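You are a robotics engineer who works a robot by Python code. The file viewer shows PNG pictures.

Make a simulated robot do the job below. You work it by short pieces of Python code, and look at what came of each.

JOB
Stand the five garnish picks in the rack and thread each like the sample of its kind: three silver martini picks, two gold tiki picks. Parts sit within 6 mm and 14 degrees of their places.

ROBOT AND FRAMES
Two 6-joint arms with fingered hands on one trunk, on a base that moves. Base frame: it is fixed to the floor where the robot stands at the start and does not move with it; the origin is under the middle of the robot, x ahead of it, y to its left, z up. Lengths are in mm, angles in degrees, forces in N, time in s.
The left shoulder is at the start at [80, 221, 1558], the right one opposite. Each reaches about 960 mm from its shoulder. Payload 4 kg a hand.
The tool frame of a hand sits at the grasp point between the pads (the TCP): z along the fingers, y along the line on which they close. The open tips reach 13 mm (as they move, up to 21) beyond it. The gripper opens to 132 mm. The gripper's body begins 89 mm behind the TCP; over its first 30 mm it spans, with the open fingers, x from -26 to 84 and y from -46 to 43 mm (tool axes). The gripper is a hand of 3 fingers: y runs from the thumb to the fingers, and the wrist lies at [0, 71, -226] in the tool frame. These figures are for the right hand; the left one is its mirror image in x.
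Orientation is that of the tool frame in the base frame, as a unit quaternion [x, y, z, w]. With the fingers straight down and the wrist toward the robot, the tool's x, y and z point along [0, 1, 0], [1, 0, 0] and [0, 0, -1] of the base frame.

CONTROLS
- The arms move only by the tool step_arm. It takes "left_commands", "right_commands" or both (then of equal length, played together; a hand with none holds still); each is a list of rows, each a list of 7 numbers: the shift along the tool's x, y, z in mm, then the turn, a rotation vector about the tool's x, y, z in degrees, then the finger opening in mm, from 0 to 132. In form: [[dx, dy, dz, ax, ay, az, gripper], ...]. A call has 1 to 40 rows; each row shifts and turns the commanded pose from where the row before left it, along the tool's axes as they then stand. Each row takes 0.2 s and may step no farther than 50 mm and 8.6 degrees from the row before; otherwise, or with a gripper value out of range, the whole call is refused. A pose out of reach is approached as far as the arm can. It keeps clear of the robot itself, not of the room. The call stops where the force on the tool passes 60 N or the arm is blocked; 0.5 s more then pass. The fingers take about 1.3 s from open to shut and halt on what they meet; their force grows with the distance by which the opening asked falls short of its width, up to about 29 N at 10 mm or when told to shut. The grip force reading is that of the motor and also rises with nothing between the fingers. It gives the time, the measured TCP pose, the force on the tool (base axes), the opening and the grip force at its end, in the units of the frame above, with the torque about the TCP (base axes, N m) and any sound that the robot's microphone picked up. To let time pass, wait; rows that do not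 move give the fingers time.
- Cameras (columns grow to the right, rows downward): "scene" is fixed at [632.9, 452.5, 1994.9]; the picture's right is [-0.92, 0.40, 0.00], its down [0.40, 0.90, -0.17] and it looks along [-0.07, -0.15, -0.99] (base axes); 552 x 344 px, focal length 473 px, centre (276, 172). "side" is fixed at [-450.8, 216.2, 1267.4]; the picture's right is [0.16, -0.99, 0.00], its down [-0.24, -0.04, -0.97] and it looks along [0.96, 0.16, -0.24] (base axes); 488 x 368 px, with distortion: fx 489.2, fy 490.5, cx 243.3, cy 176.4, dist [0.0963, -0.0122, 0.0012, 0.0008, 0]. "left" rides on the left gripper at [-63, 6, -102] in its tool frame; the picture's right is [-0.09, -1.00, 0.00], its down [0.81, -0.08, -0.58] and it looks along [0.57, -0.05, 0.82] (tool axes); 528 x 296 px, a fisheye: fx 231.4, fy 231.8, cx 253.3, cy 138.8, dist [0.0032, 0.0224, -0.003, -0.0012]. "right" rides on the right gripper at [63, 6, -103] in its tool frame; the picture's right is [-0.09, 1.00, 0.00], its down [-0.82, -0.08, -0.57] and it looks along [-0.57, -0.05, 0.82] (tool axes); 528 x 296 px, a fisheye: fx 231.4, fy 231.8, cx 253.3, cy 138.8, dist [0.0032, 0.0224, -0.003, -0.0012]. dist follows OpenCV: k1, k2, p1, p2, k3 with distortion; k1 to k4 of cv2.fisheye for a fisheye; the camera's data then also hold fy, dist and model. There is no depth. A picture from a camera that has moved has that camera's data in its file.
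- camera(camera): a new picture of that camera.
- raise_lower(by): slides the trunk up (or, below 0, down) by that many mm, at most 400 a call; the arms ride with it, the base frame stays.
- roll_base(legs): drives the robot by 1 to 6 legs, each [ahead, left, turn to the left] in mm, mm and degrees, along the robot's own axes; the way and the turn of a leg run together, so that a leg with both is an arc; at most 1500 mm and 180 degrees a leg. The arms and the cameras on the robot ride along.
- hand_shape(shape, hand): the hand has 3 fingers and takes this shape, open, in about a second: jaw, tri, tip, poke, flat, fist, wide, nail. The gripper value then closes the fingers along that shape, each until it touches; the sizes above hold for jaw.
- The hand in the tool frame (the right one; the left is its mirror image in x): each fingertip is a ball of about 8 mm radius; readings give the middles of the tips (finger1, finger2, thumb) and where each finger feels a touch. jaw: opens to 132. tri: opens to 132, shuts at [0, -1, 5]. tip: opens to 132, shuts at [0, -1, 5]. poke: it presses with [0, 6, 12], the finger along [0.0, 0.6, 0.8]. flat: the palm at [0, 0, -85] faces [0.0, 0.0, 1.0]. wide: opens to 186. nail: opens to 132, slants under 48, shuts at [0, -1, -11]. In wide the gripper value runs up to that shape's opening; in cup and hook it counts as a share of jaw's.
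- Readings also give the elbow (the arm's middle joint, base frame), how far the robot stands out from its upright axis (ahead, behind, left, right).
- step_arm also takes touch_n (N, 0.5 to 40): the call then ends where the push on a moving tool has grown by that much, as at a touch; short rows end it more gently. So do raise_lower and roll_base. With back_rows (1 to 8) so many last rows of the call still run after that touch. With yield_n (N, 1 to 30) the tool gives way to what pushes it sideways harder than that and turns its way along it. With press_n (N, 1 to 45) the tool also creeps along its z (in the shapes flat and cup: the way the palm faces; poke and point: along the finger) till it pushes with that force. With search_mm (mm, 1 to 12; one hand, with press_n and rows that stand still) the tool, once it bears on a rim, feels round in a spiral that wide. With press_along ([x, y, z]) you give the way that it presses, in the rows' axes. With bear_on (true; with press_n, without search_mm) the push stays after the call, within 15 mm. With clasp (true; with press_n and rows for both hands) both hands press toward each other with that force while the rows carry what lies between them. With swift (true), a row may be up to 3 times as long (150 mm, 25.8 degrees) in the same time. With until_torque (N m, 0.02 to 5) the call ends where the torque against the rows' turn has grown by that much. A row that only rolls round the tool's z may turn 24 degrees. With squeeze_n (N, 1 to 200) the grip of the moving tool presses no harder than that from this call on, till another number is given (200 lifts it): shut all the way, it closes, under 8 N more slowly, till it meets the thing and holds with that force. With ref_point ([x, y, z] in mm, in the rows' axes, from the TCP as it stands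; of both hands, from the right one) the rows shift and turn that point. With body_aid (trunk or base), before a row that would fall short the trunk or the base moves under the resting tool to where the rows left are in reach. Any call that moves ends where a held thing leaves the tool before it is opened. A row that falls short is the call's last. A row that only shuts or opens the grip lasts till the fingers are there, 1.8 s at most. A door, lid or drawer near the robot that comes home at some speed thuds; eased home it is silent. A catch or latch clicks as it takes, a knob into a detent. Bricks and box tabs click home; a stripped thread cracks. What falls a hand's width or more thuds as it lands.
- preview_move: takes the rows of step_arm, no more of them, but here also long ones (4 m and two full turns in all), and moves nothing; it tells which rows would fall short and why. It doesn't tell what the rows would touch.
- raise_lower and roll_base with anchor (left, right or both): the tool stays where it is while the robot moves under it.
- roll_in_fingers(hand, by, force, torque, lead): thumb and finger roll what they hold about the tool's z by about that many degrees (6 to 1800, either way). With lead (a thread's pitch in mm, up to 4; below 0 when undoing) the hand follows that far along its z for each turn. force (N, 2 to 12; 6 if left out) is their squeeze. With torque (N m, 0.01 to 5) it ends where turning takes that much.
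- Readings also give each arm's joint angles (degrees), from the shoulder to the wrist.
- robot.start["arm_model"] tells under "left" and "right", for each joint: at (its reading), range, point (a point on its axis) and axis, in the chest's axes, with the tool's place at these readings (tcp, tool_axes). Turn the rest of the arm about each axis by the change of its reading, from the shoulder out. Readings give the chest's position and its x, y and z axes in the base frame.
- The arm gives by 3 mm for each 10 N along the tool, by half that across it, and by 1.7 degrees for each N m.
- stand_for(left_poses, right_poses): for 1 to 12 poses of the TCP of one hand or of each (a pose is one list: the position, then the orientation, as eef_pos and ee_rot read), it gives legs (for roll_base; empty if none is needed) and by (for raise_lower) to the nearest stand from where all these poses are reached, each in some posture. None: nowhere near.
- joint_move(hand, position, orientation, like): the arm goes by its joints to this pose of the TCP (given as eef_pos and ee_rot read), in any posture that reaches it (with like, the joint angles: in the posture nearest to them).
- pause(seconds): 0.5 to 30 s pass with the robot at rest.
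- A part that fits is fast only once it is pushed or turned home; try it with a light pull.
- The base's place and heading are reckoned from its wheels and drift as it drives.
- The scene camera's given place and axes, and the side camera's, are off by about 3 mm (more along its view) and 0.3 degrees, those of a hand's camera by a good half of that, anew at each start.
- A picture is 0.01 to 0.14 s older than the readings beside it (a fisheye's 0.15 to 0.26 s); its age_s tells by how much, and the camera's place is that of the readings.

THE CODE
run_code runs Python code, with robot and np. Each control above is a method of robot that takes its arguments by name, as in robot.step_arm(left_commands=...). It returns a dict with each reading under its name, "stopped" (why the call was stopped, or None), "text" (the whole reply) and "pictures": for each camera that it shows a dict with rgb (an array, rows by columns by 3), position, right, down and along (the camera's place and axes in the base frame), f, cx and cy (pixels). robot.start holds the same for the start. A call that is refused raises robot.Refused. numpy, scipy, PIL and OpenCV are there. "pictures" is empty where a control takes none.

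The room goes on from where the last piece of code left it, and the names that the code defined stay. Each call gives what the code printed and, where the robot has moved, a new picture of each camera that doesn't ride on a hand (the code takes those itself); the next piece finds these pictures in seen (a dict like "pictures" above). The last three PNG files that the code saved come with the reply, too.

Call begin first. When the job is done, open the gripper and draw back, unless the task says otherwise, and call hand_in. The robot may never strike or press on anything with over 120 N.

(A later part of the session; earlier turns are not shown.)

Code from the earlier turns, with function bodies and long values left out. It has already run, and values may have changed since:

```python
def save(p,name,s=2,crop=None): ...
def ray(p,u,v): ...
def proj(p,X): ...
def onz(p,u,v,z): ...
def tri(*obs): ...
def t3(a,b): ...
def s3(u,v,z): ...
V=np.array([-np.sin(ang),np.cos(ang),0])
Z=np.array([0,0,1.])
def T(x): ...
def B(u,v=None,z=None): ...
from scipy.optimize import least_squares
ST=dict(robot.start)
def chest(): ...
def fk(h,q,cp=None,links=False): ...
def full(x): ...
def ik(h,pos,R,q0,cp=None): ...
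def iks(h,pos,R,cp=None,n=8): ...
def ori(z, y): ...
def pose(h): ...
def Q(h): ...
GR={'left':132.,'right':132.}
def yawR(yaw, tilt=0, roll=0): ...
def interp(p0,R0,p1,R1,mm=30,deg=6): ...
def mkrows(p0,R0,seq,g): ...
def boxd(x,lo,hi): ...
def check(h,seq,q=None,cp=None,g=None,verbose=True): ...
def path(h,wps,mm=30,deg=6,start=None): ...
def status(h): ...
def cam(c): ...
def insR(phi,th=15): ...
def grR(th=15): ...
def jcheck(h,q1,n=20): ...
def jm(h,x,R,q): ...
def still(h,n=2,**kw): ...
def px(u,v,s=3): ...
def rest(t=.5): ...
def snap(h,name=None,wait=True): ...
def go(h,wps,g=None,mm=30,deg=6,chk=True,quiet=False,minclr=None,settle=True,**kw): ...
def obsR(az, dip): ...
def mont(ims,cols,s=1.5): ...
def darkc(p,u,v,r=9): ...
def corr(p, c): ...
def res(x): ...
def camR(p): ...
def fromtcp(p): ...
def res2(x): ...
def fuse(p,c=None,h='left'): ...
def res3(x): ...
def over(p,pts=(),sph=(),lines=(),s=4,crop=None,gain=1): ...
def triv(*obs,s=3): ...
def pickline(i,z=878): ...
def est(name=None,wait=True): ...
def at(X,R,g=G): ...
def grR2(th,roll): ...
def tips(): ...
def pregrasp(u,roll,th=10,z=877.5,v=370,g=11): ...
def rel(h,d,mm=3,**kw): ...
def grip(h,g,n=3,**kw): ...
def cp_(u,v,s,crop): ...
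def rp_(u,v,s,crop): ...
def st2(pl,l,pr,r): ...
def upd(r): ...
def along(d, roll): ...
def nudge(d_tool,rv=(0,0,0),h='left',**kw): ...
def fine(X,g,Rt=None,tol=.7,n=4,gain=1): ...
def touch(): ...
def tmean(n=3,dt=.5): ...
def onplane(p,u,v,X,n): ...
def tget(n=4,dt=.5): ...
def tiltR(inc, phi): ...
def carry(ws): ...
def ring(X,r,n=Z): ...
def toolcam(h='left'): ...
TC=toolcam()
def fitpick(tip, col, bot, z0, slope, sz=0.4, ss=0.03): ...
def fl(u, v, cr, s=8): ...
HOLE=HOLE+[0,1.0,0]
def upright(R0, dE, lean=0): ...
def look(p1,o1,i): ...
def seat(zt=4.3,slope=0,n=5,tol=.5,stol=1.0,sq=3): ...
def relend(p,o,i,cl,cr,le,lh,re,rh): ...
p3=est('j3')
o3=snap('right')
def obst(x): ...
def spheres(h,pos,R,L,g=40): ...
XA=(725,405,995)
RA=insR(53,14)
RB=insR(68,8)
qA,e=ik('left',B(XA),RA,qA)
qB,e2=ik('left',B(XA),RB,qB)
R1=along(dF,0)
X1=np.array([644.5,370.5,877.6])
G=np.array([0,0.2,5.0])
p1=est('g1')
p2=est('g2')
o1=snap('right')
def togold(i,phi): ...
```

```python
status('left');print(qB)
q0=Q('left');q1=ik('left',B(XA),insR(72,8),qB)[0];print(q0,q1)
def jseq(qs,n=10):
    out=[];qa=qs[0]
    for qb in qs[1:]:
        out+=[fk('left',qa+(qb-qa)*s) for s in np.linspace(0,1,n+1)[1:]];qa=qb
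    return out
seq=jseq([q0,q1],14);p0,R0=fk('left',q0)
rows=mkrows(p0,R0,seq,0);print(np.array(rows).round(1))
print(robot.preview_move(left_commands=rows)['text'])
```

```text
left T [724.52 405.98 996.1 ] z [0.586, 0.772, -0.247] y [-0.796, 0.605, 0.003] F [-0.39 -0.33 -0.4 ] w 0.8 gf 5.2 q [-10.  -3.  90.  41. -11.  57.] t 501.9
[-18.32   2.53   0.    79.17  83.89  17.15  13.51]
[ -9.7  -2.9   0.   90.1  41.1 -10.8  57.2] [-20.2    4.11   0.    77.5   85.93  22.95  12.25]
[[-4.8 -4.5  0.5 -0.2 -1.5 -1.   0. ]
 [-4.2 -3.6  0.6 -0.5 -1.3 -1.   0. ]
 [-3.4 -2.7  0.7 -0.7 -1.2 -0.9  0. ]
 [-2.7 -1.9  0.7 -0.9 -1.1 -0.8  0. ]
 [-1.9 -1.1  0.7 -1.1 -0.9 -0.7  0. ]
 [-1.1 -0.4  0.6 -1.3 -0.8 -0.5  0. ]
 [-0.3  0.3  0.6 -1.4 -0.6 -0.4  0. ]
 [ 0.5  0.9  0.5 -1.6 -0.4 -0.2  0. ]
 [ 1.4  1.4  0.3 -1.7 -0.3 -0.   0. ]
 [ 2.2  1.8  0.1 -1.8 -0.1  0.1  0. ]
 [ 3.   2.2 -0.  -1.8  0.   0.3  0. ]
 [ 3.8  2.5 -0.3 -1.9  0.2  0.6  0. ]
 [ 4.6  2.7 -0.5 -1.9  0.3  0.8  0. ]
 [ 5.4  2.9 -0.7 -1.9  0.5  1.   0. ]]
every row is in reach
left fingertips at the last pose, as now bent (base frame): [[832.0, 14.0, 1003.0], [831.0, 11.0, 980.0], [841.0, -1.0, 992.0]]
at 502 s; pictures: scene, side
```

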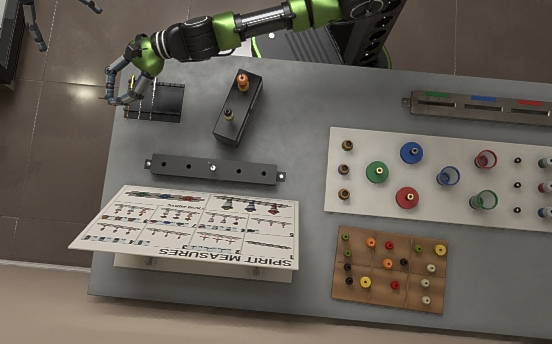

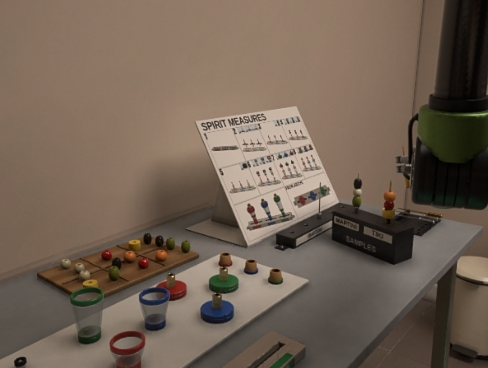

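```python
def cross(q1,fr):
    q0=Q('left');p0,R0=fk('left',q0)
    rows=mkrows(p0,R0,[fk('left',q0+(q1-q0)*s) for s in fr],GR['left'])
    tx=robot.preview_move(left_commands=rows)['text'];assert 'every row is in reach' in tx,tx
    r=upd(robot.step_arm(left_commands=rows));print(r['stopped']);rest();status('left')
cross(q1,[.05,.13,.24,.40,.54,.66,.77,.87,.95,1]);tmean(2)
```

```text
None
left T [726.84 407.37 994.2 ] z [0.302, 0.943, -0.138] y [-0.952, 0.305, 0.002] F [ 0.39  0.33 -0.1 ] w 0.0 gf 4.6 q [-20.   4.  77.  85.  23.  13.] t 504.9
t 505.9 touch [[-11.4, 1.0, 6.2], [10.9, 1.0, 3.8], [-0.0, -2.0, 5.2]] tips [[-11.7, 7.3, 4.9], [12.4, 7.7, 4.9], [0.1, -8.8, 4.4]] gf 5.6
at 506 s; pictures: scene, side
```

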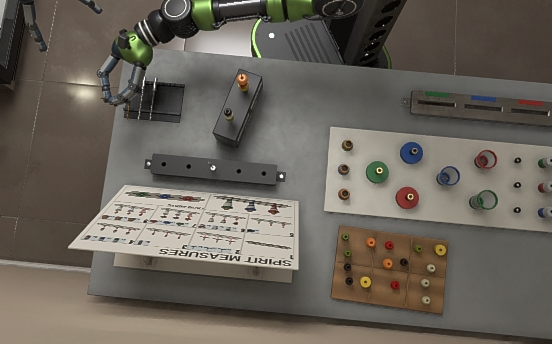

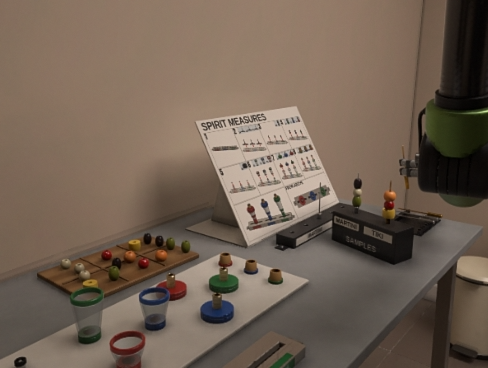

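```python
for w in [((680,460,975),insR(88,8)),((590,522,965),insR(106,4))]:
    r=go('left',[w],mm=12,deg=2.5,minclr=10,quiet=True);print(r['stopped'],ST.get('left_touch'))
tmean(2)
p3=est('k3');o3=snap('right')
save(np.vstack([p3['rgb'],o3['rgb'][::-1,::-1]]),'b.png',2.4)
save(over(p3,s=7,crop=(210,10,290,230),gain=1.3),'a.png',1)
```

```text
None [[-11.5, 0.6, 5.6], [10.8, 1.0, 3.7], [-0.6, -2.2, 5.2]]
None [[-11.1, 0.8, 5.9], [11.3, 0.7, 3.8], [-0.1, -1.8, 5.7]]
t 512.5 touch [[-11.1, 0.8, 6.0], [11.3, 1.2, 3.6], [0.2, -2.2, 5.0]] tips [[-11.7, 7.3, 4.9], [12.4, 7.7, 4.9], [0.1, -8.8, 4.4]] gf 4.7
at 514 s; pictures: scene, side, b.png, a.png
```

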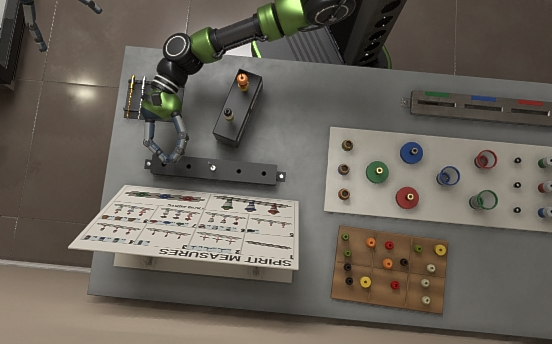

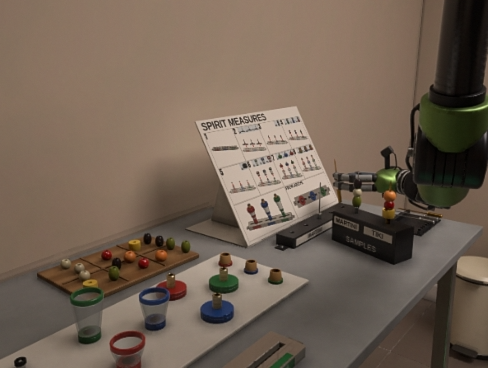

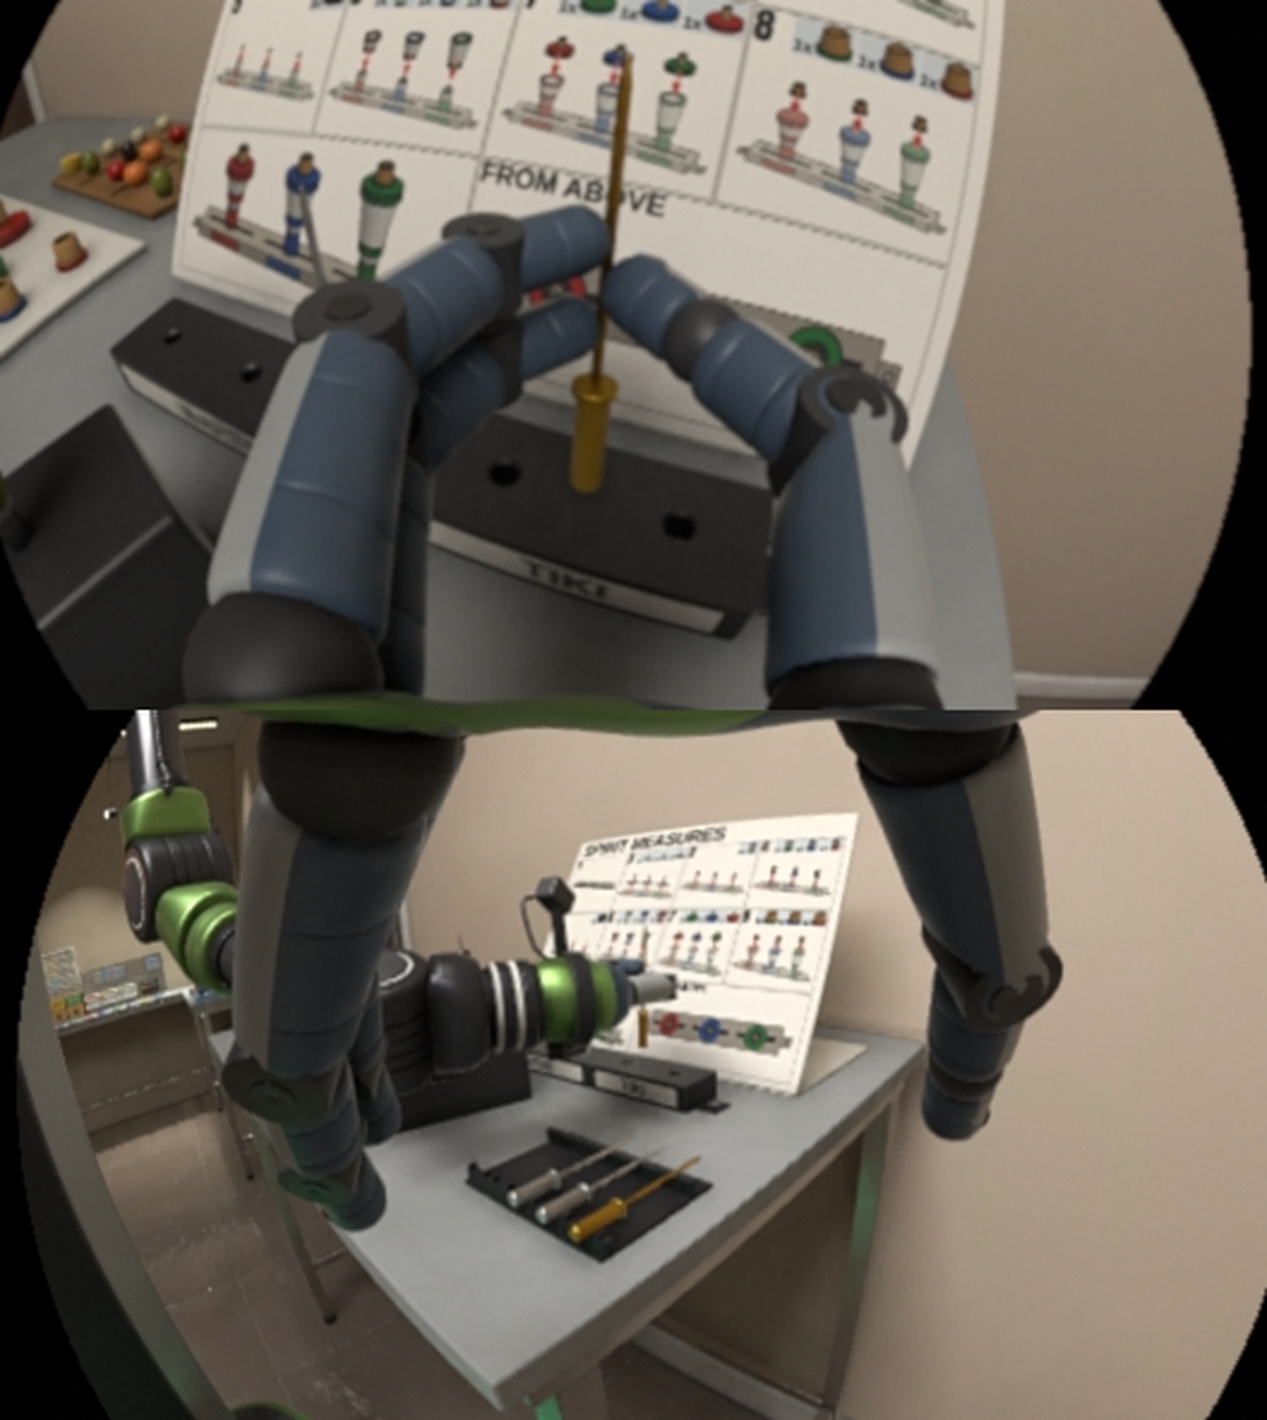

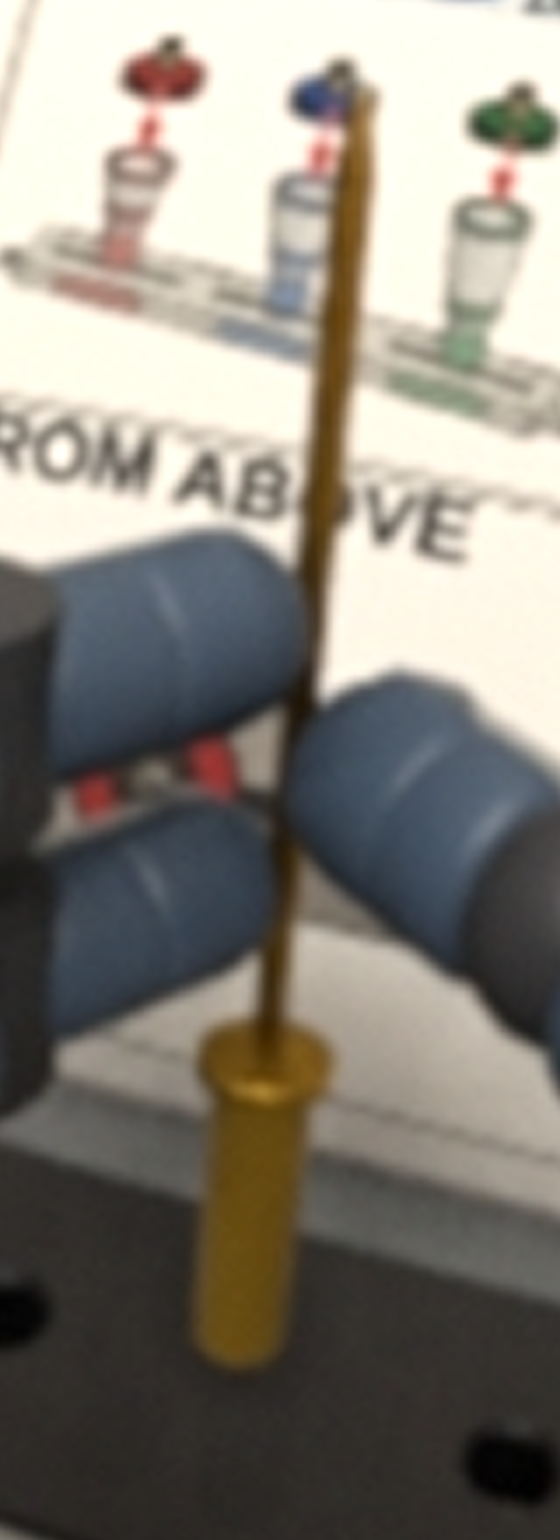

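```python
def pk_pts(x):
    d=np.array([1,x[3],x[4]]);d/=np.linalg.norm(d);c=np.array([0,x[1],x[2]])+d*x[0]
    return c-78.5*d,c,c+33.75*d,d
def pk_px(x):
    a,b,c,d=pk_pts(x);return np.array([proj(TC,a),proj(TC,b),proj(TC,c+[0,0,-3.8])])
PB=np.array([(256.7,26.4),(246.8,162.6),(244.5,202.8)])-pk_px([29.2,-.24,5.3,-.025,-.006]);print(PB);PB[:,0]=0
def fitpick(tip,col,bot,z0,slope,sz=.4,ss=.035):
    ob=np.array([tip,col,bot])-PB
    f=lambda x:np.r_[((pk_px(x)-ob)/[[.4,.7],[.4,.5],[.3,.4]]).ravel(),(x[2]-z0)/sz,(x[4]-slope)/ss]
    s=least_squares(f,[27,0,5,0,0]);a,b,c,d=pk_pts(s.x);print('fit',s.x,'res',s.fun.round(1),'\n end',c,'d',d.round(3).tolist());return c,d
E,dE=fitpick((261.7,21),(247.6,160.7),(243.6,205),5.0,(-2.3-1)/23/.8)
w=[((770,330,1020),obsR(148,60))]
e,b,q=check('right',path('right',w))
cL,rL=spheres('left',*pose('left'),fk('left',Q('left'),None,True)[2],3);p_,R_,L_=fk('right',q,None,True);cR,rR=spheres('right',p_,R_,L_,132)
print((np.linalg.norm(cL[:,None]-cR[None],axis=2)-rL[:,None]-rR[None]).min())
```

```text
[[-0.24 -2.82]
 [-0.13  0.28]
 [ 0.22  0.81]]
fit [26.42 -1.14  5.35 -0.   -0.08] res [ 0.  -1.   0.   0.9 -0.1  0.2  0.9  2.8] 
 end [59.97 -1.26  0.47] d [0.997, -0.002, -0.081]
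ikerr 0.0 {'table': 122, 'wall': 441, 'sign': 245, 'box': 259, 'smp': 262, 'mat': 518, 'picks': 321, 'tray': 126, 'rack': 222} 
 qend [ -18.   39.   57. -145.   61.   -8.] min [ -18.   35.   57. -145.   59.   -8.] max [  -9.   39.   59. -142.   61.   -7.] maxstep 3.0
81.50858674511383
at 514 s; pictures: none, as the robot has not moved
```

```python
Ru=insR(110,-1)
go('left',[(at(HOLE[3]+[0,0,7],Ru,E),Ru)],mm=5,deg=1.5,minclr=5)
go('right',w,minclr=20);tmean(2)
p3=est('k3');o3=snap('right');cl,cr=look(p3,o3,3)
save(over(p3,s=7,crop=(210,10,290,230),gain=1.3),'b.png',1);save(o3['rgb'][::-1,::-1],'c.png',2.5)
```

```text
left T [562.19 526.74 952.7 ] z [-0.338, 0.941, 0.015] y [-0.941, -0.338, -0.007] F [-0.87 -0.71 -1.4 ] w 0.0 gf 4.6 q [-9. 10. 56. 70. 55. 30.] t 516.0
right T [ 769.19  330.92 1021.3 ] z [-0.426, 0.264, -0.865] y [-0.528, -0.849, 0.001] F [ 0.24  0.59 -0.4 ] w 132.0 gf 0.0 q [ -18.   38.   59. -145.   62.   -7.] t 517.9
t 518.9 touch [[-11.2, 1.0, 5.8], [10.8, 0.2, 4.2], [-0.2, -2.3, 4.8]] tips [[-11.7, 7.3, 4.9], [12.4, 7.7, 4.9], [0.1, -8.8, 4.4]] gf 4.5
at 520 s; pictures: scene, side, a.png, b.png, c.png
```

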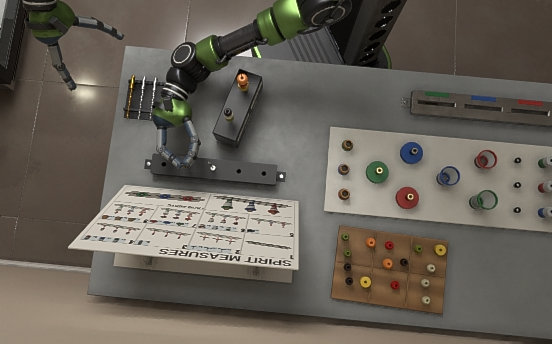

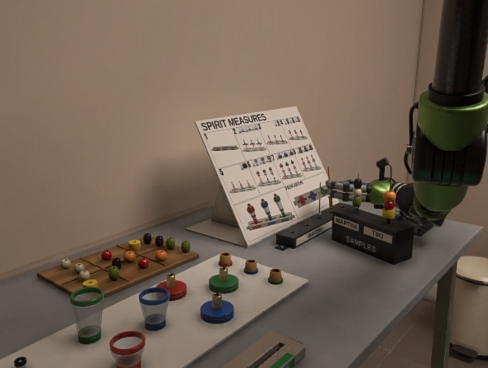

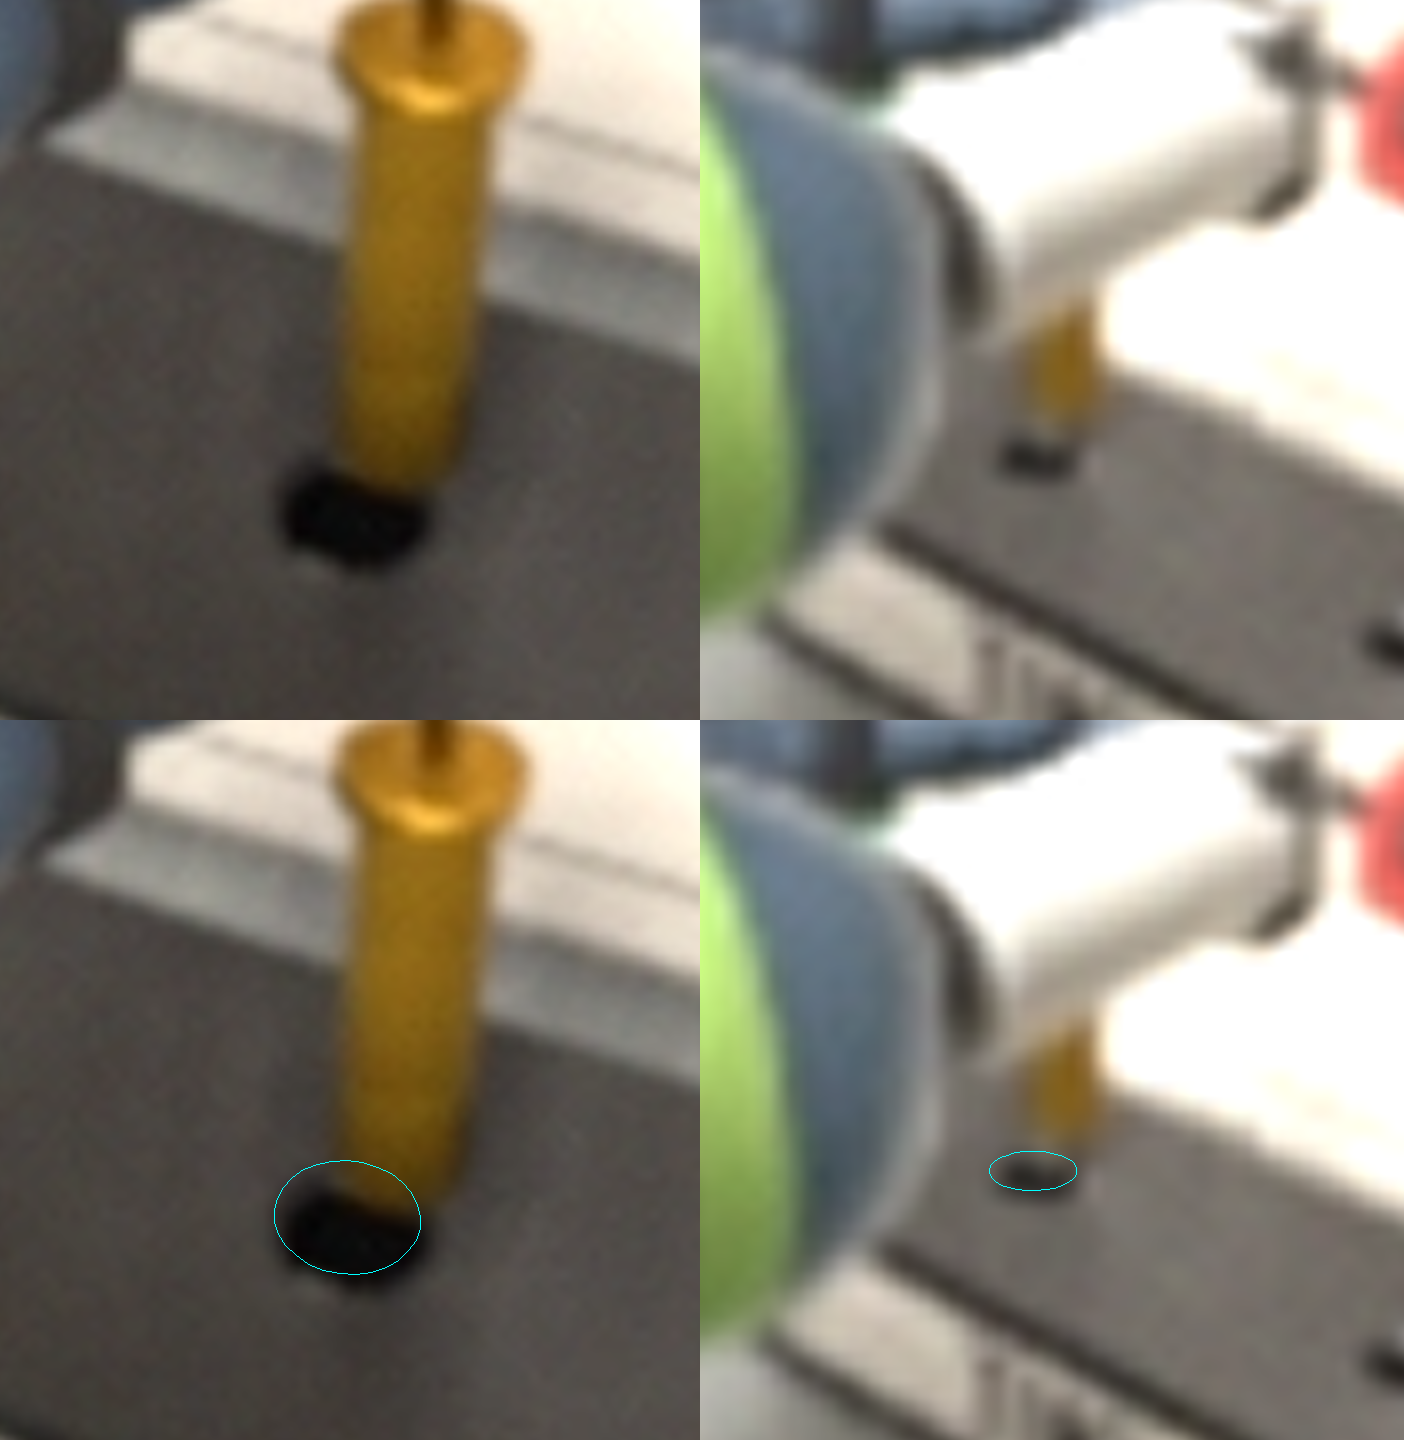

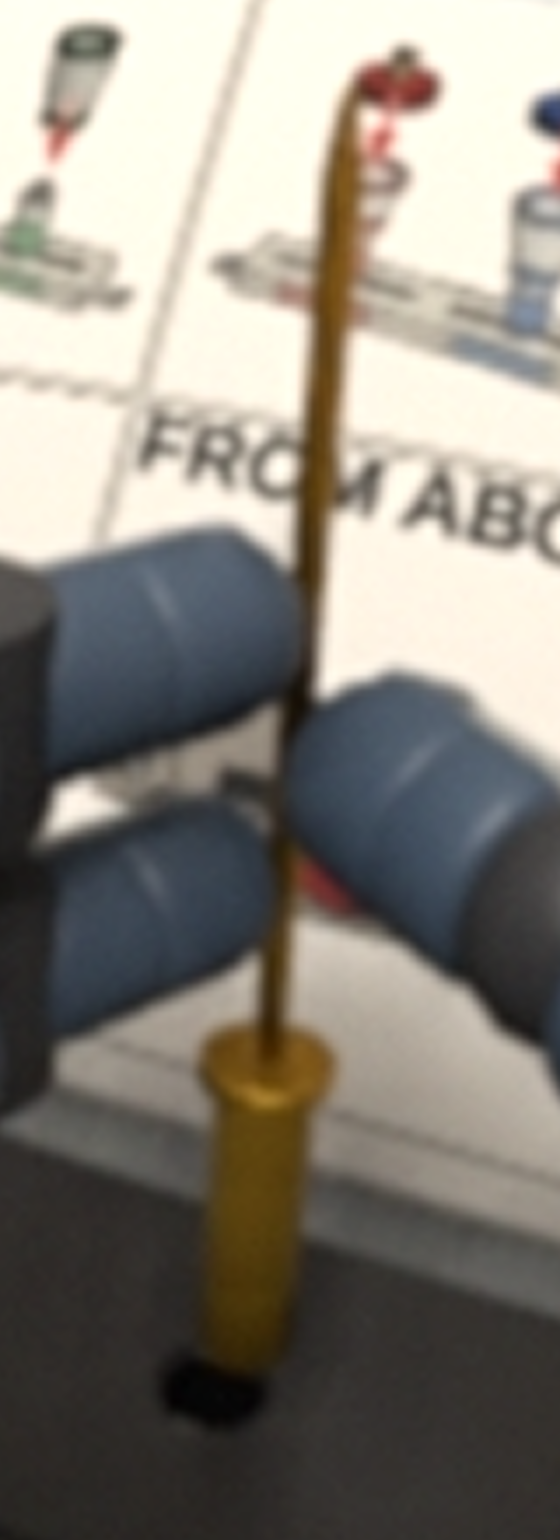

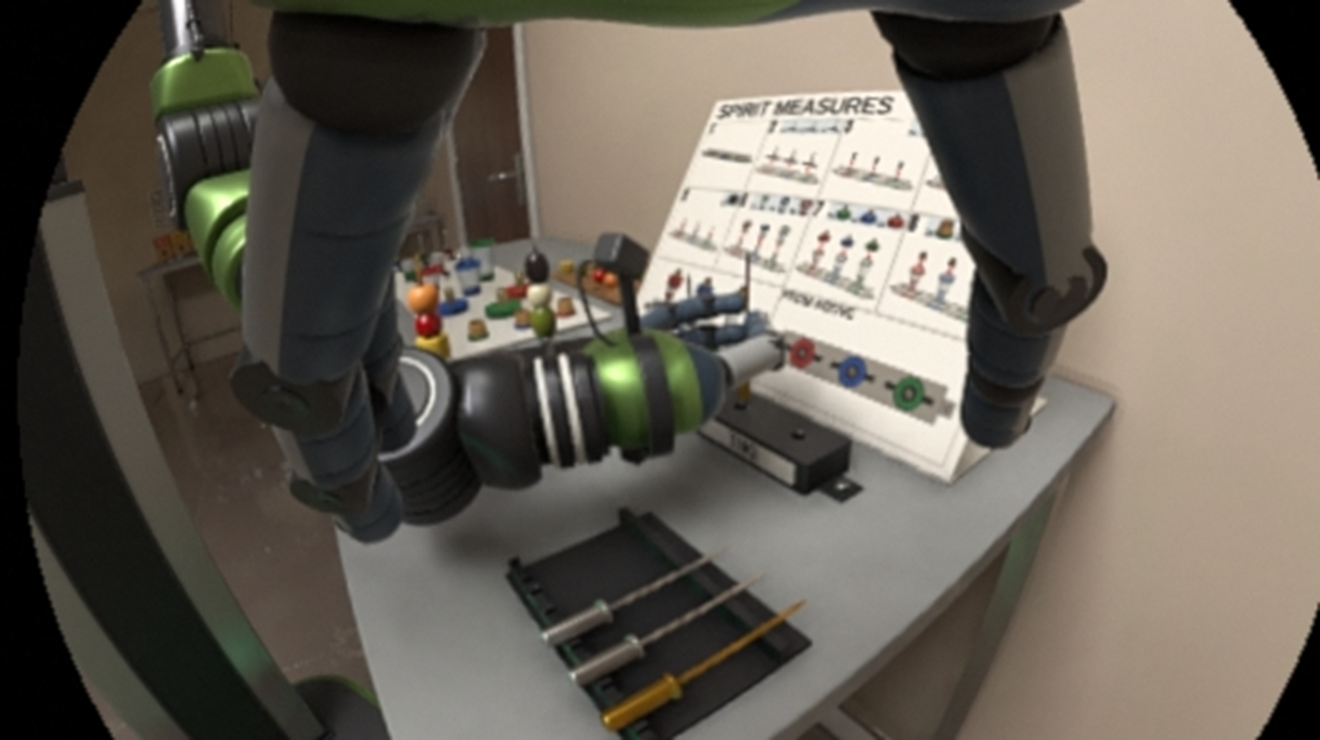

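```python
d=relend(p3,o3,3,cl,cr,(398,450),(356,513),(1065,422),(1038,458))
t,Rr=p3['tcp'];print(T(t+Rr@E)-HOLE[3])
rel('left',(-d[0],-d[1],3-d[2]),mm=2)
p3=est('j3');o3=snap('right');cl,cr=look(p3,o3,3);touch()
```

```text
end-hole [1.59 3.   4.42] [0.13 0.13]
[2.29 1.66 6.18]
t 522.4 w 0.0 gf 5.4 tips [[-11.7, 7.3, 4.9], [12.4, 7.7, 4.9], [0.1, -8.8, 4.4]] touch [[-11.5, 0.6, 6.5], [11.6, 0.3, 4.3], [0.3, -2.4, 4.9]]
at 522 s; pictures: scene, side, a.png
```

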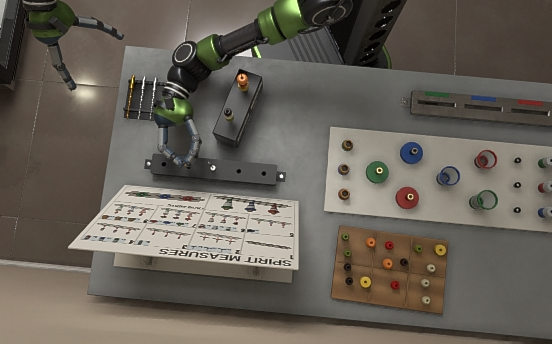

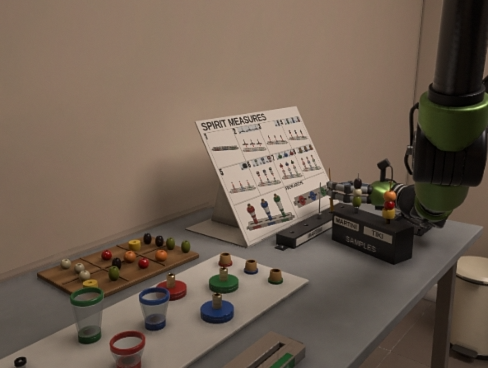

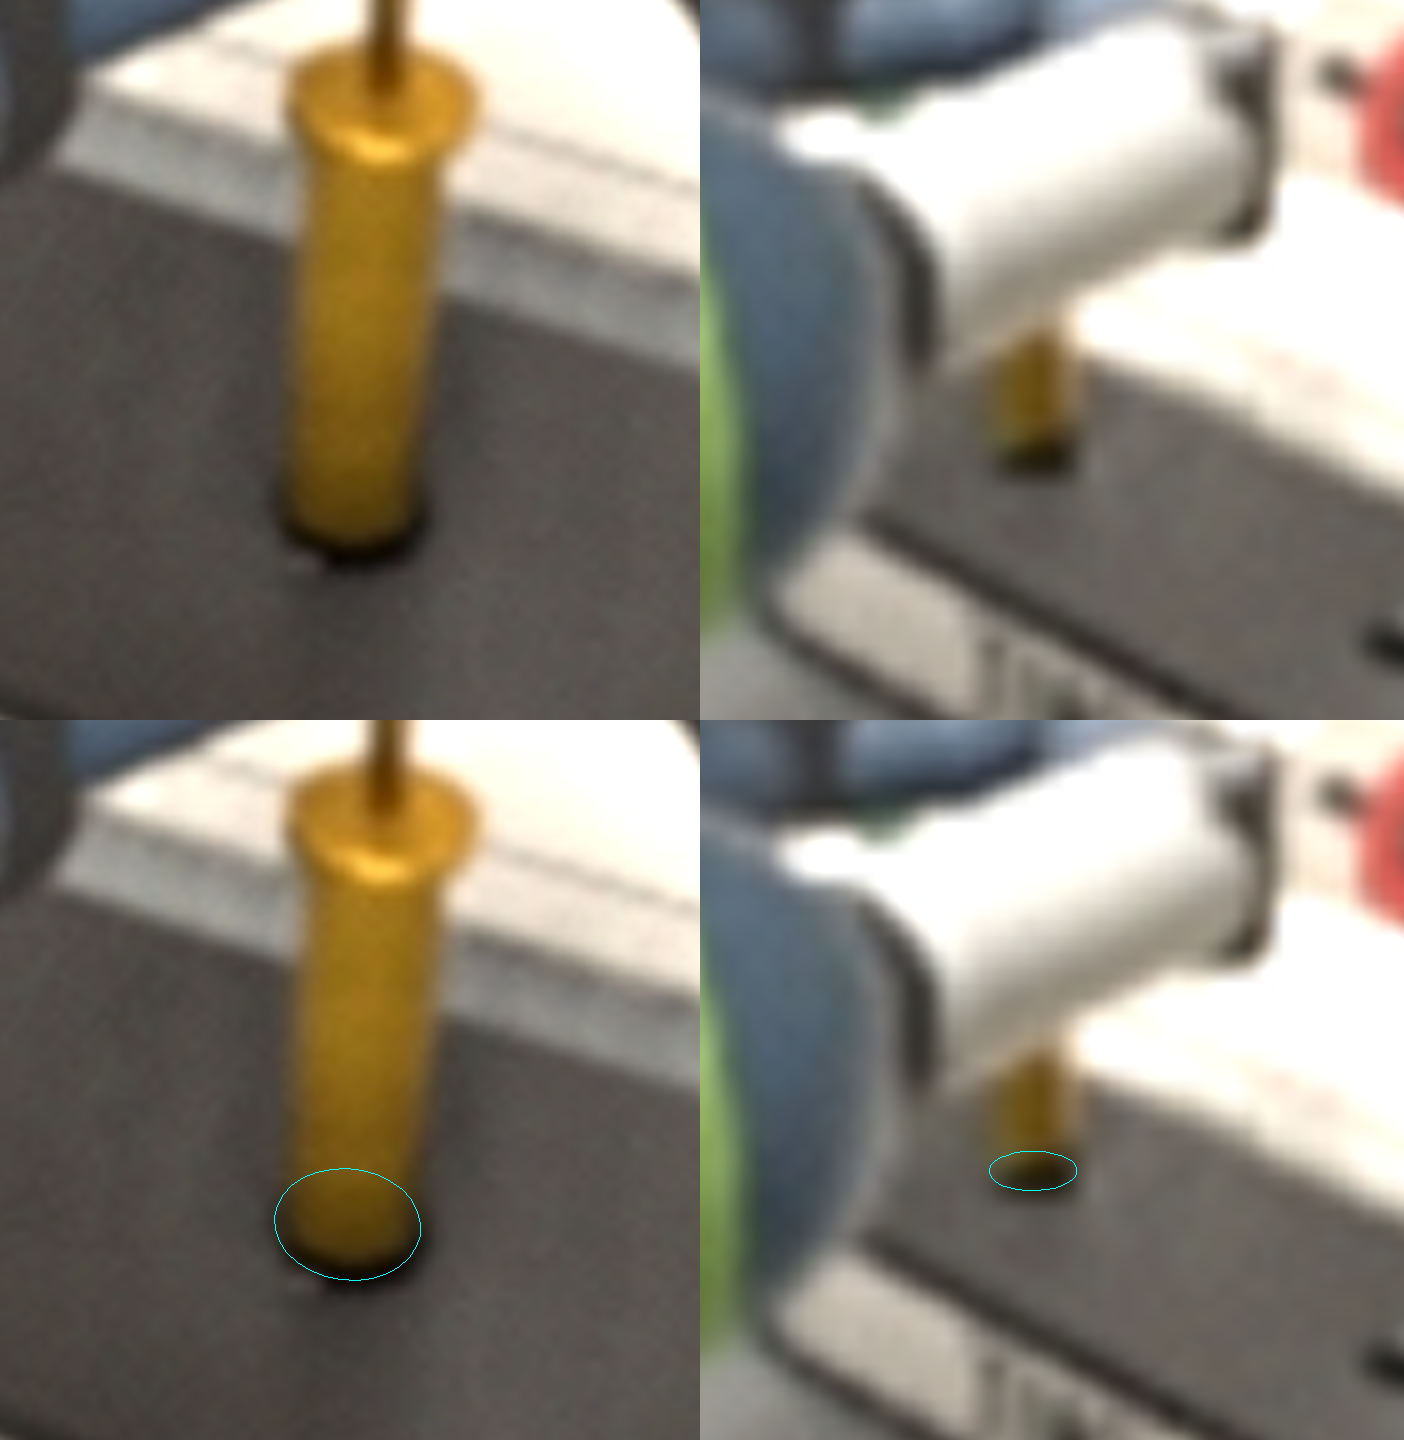

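```python
nudge((0,-.1,1.2));rest()
r=upd(robot.step_arm(left_commands=[[1,0,-.04,0,0,0,0]]*7,touch_n=1.5));print(r['stopped']);tmean(2);status('left')
p3=est('j3');o3=snap('right');cl,cr=look(p3,o3,3)
```

```text
None
t 526.0 touch [[-10.9, 1.0, 5.6], [11.5, 0.8, 4.6], [-0.4, -2.0, 4.8]] tips [[-11.7, 7.3, 4.9], [12.4, 7.7, 4.9], [0.1, -8.8, 4.4]] gf 4.8
left T [560.99 525.39 944.  ] z [-0.338, 0.941, 0.015] y [-0.941, -0.338, -0.007] F [-0.21 -0.23  0.  ] w 0.0 gf 4.8 q [-9. 10. 54. 69. 55. 32.] t 526.0
at 527 s; pictures: scene, side, a.png
```

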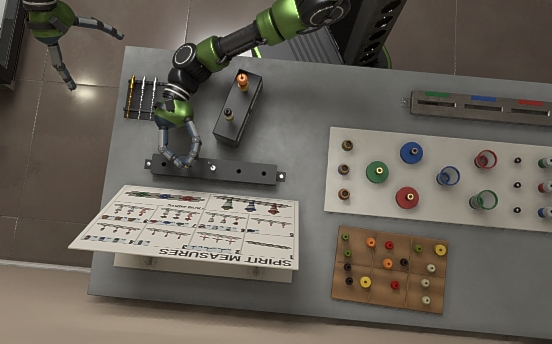

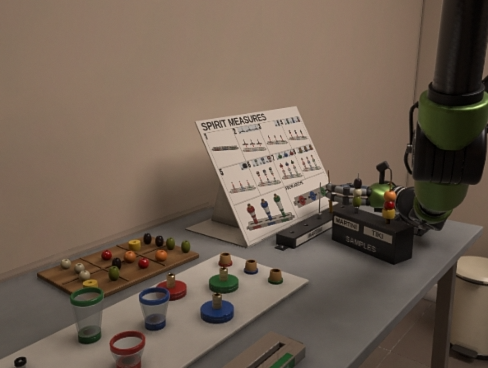

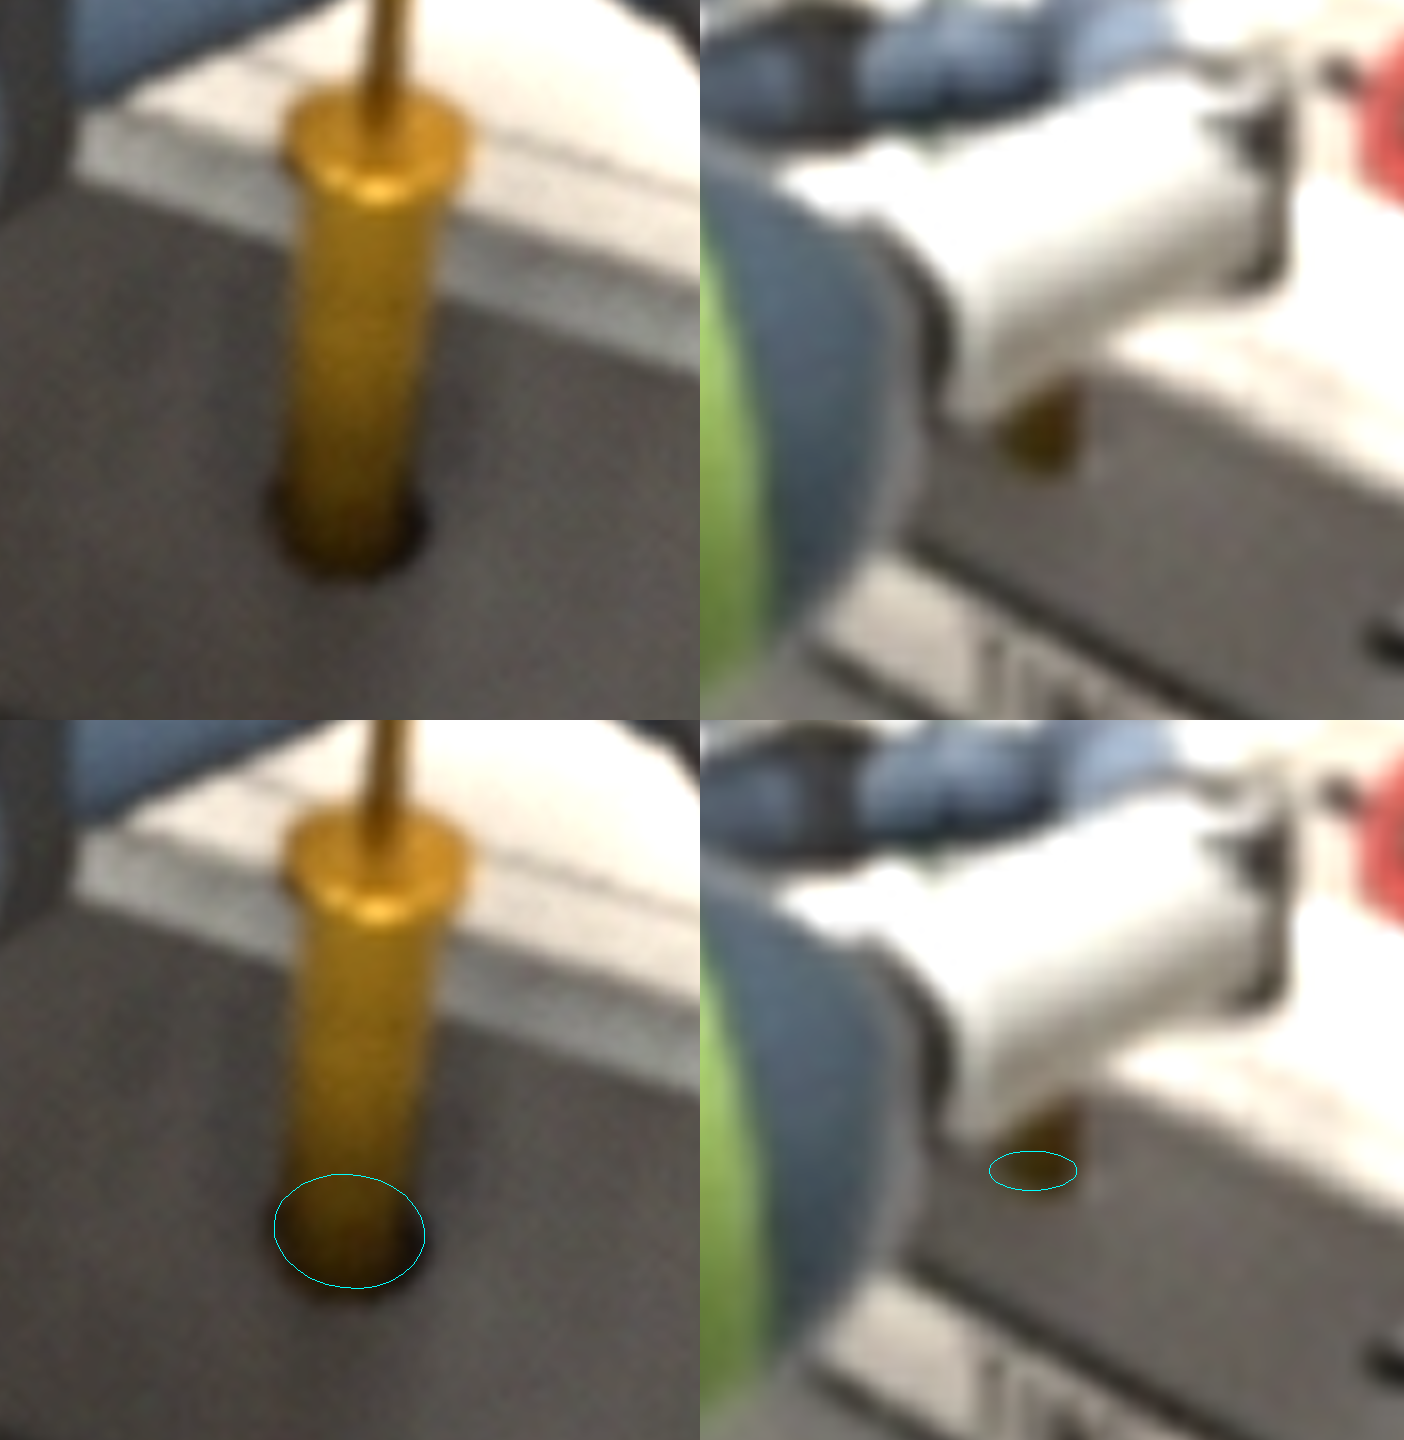

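```python
r=upd(robot.step_arm(left_commands=[[1,0,-.07,0,0,0,0]]*11,touch_n=1.5));print(r['stopped']);tmean(2);status('left')
p2=est('j3')
grip('left',6,2);grip('left',22,3)
p3=est('j3');save(np.hstack([over(q,s=6,crop=(210,10,290,230),gain=1.4) for q in(p2,p3)]),'a.png',1)
```

```text
stopped in row 10 (left hand): the force on the tool changed by as much as was asked; the commanded pose now lies on the row's line, as far along as the tool got
t 530.6 touch [[-11.8, 1.2, 5.6], [10.6, 0.1, 3.6], [0.1, -1.5, 4.9]] tips [[-11.7, 7.3, 4.9], [12.4, 7.7, 4.9], [0.1, -8.8, 4.4]] gf 5.1
left T [560.19 524.15 934.8 ] z [-0.338, 0.941, 0.015] y [-0.941, -0.338, -0.007] F [-0.17 -0.32  0.9 ] w 0.0 gf 5.1 q [-10.  11.  51.  68.  56.  35.] t 530.6
at 534 s; pictures: scene, side, a.png
```

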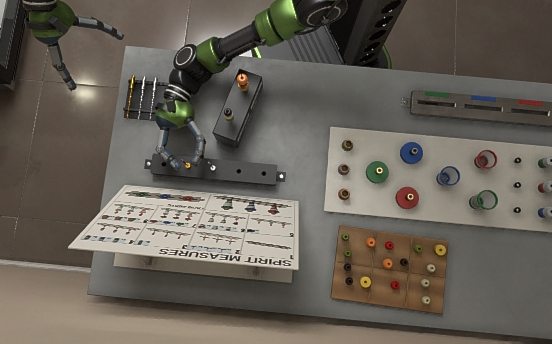

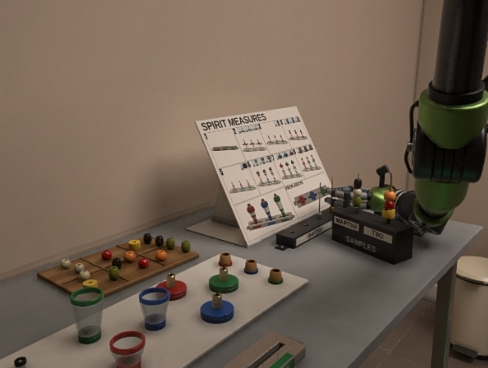

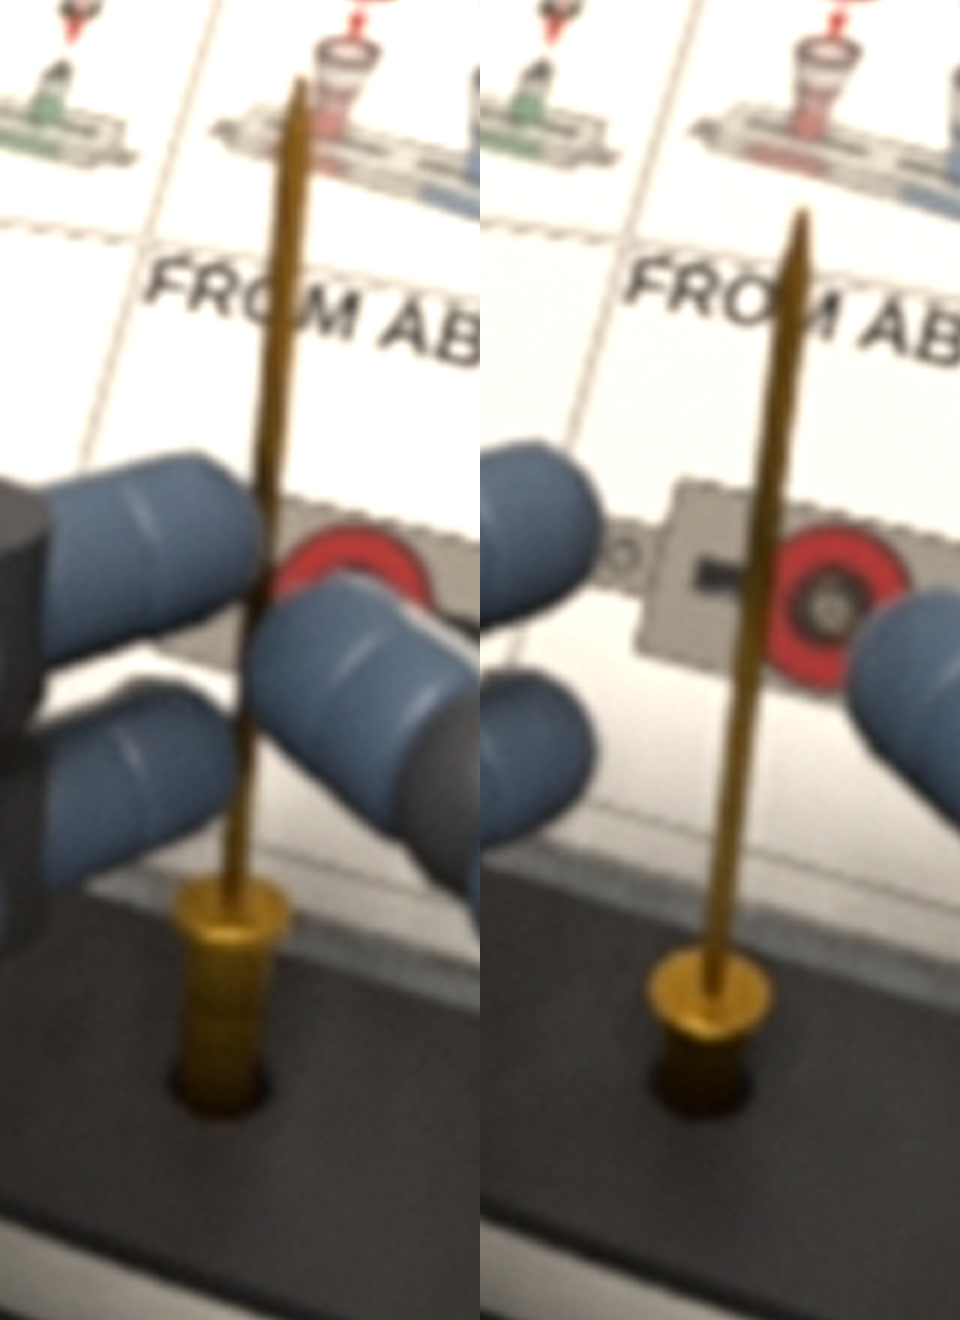

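```python
FILLED=[2,3]
upd(robot.step_arm(left_commands=[[-4,0,-5,0,0,0,22]]*3+[[-12,0,-3,0,0,0,22]]*4));rest();status('left')
go('right',[((860,240,1020),obsR(135,55))],minclr=20)
def backtotray():
    go('left',[((680,455,1000),insR(88,5)),(XA,insR(72,8))],minclr=10)
    qa,e=ik('left',B(XA),RA,qA);cross(qa,[.05,.13,.23,.34,.46,.60,.76,.87,.95,1])
backtotray()
def overpick(u,tilt=.05):
    global R1,X1,G
    R1=along([0,1,tilt],0);X1=np.array([u,370.5,877.4]);G=np.array([0,0.2,4.6])
    go('left',[((700,390,985),insR(55,40)),((u,375,960),insR(75,70)),(at(X1+[0,0,35],R1,G),R1)],g=12,minclr=10);still('left',3);est()
    go('left',[(at(X1+[0,0,14],R1,G),R1)],mm=6,quiet=True);p=fine(X1+[0,0,14],G,R1,n=2)
    t,Rr=p['tcp'];print(ST['left_gripper_width'])
    save(over(p,pts=[t+Rr@G-14*Z+V*s for s in(-12,0,12)],s=5,crop=(170,10,350,210),gain=1.4),'a.png',1);return p
p=overpick(672.5)
```

```text
left T [568.77 496.21 995.2 ] z [-0.337, 0.941, 0.016] y [-0.942, -0.337, -0.006] F [ 0.15 -0.49  0.2 ] w 22.4 gf 0.1 q [-14.   6.  70.  79.  56.  18.] t 537.2
right T [ 861.85  238.05 1019.  ] z [-0.405, 0.406, -0.819] y [-0.708, -0.706, -0.0] F [-0.32 -0.86  0.  ] w 132.0 gf 0.1 q [  -5.   35.   62. -141.   63.   -6.] t 539.3
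left T [726.86 407.96 993.6 ] z [0.304, 0.943, -0.138] y [-0.951, 0.308, 0.004] F [ 0.47 -0.43  0.5 ] w 22.4 gf 0.0 q [-20.   4.  77.  85.  23.  13.] t 542.4
None
left T [727.76 407.77 993.7 ] z [0.581, 0.776, -0.245] y [-0.801, 0.599, -0.003] F [-0.14  1.29  0.4 ] w 22.4 gf 0.0 q [-10.  -2.  89.  44. -10.  54.] t 546.2
left T [671.9  370.74 915.9 ] z [-0.004, 0.049, -0.999] y [-1.0, 0.004, 0.004] F [-0.12  0.85 -0.3 ] w 12.1 gf 0.0 q [ -2.  11.  88.  17. -63. 149.] t 550.7
 err [-0.53  0.25 -0.48] [-0.16 -0.19  0.26]
12.1
at 554 s; pictures: scene, side, a.png
```

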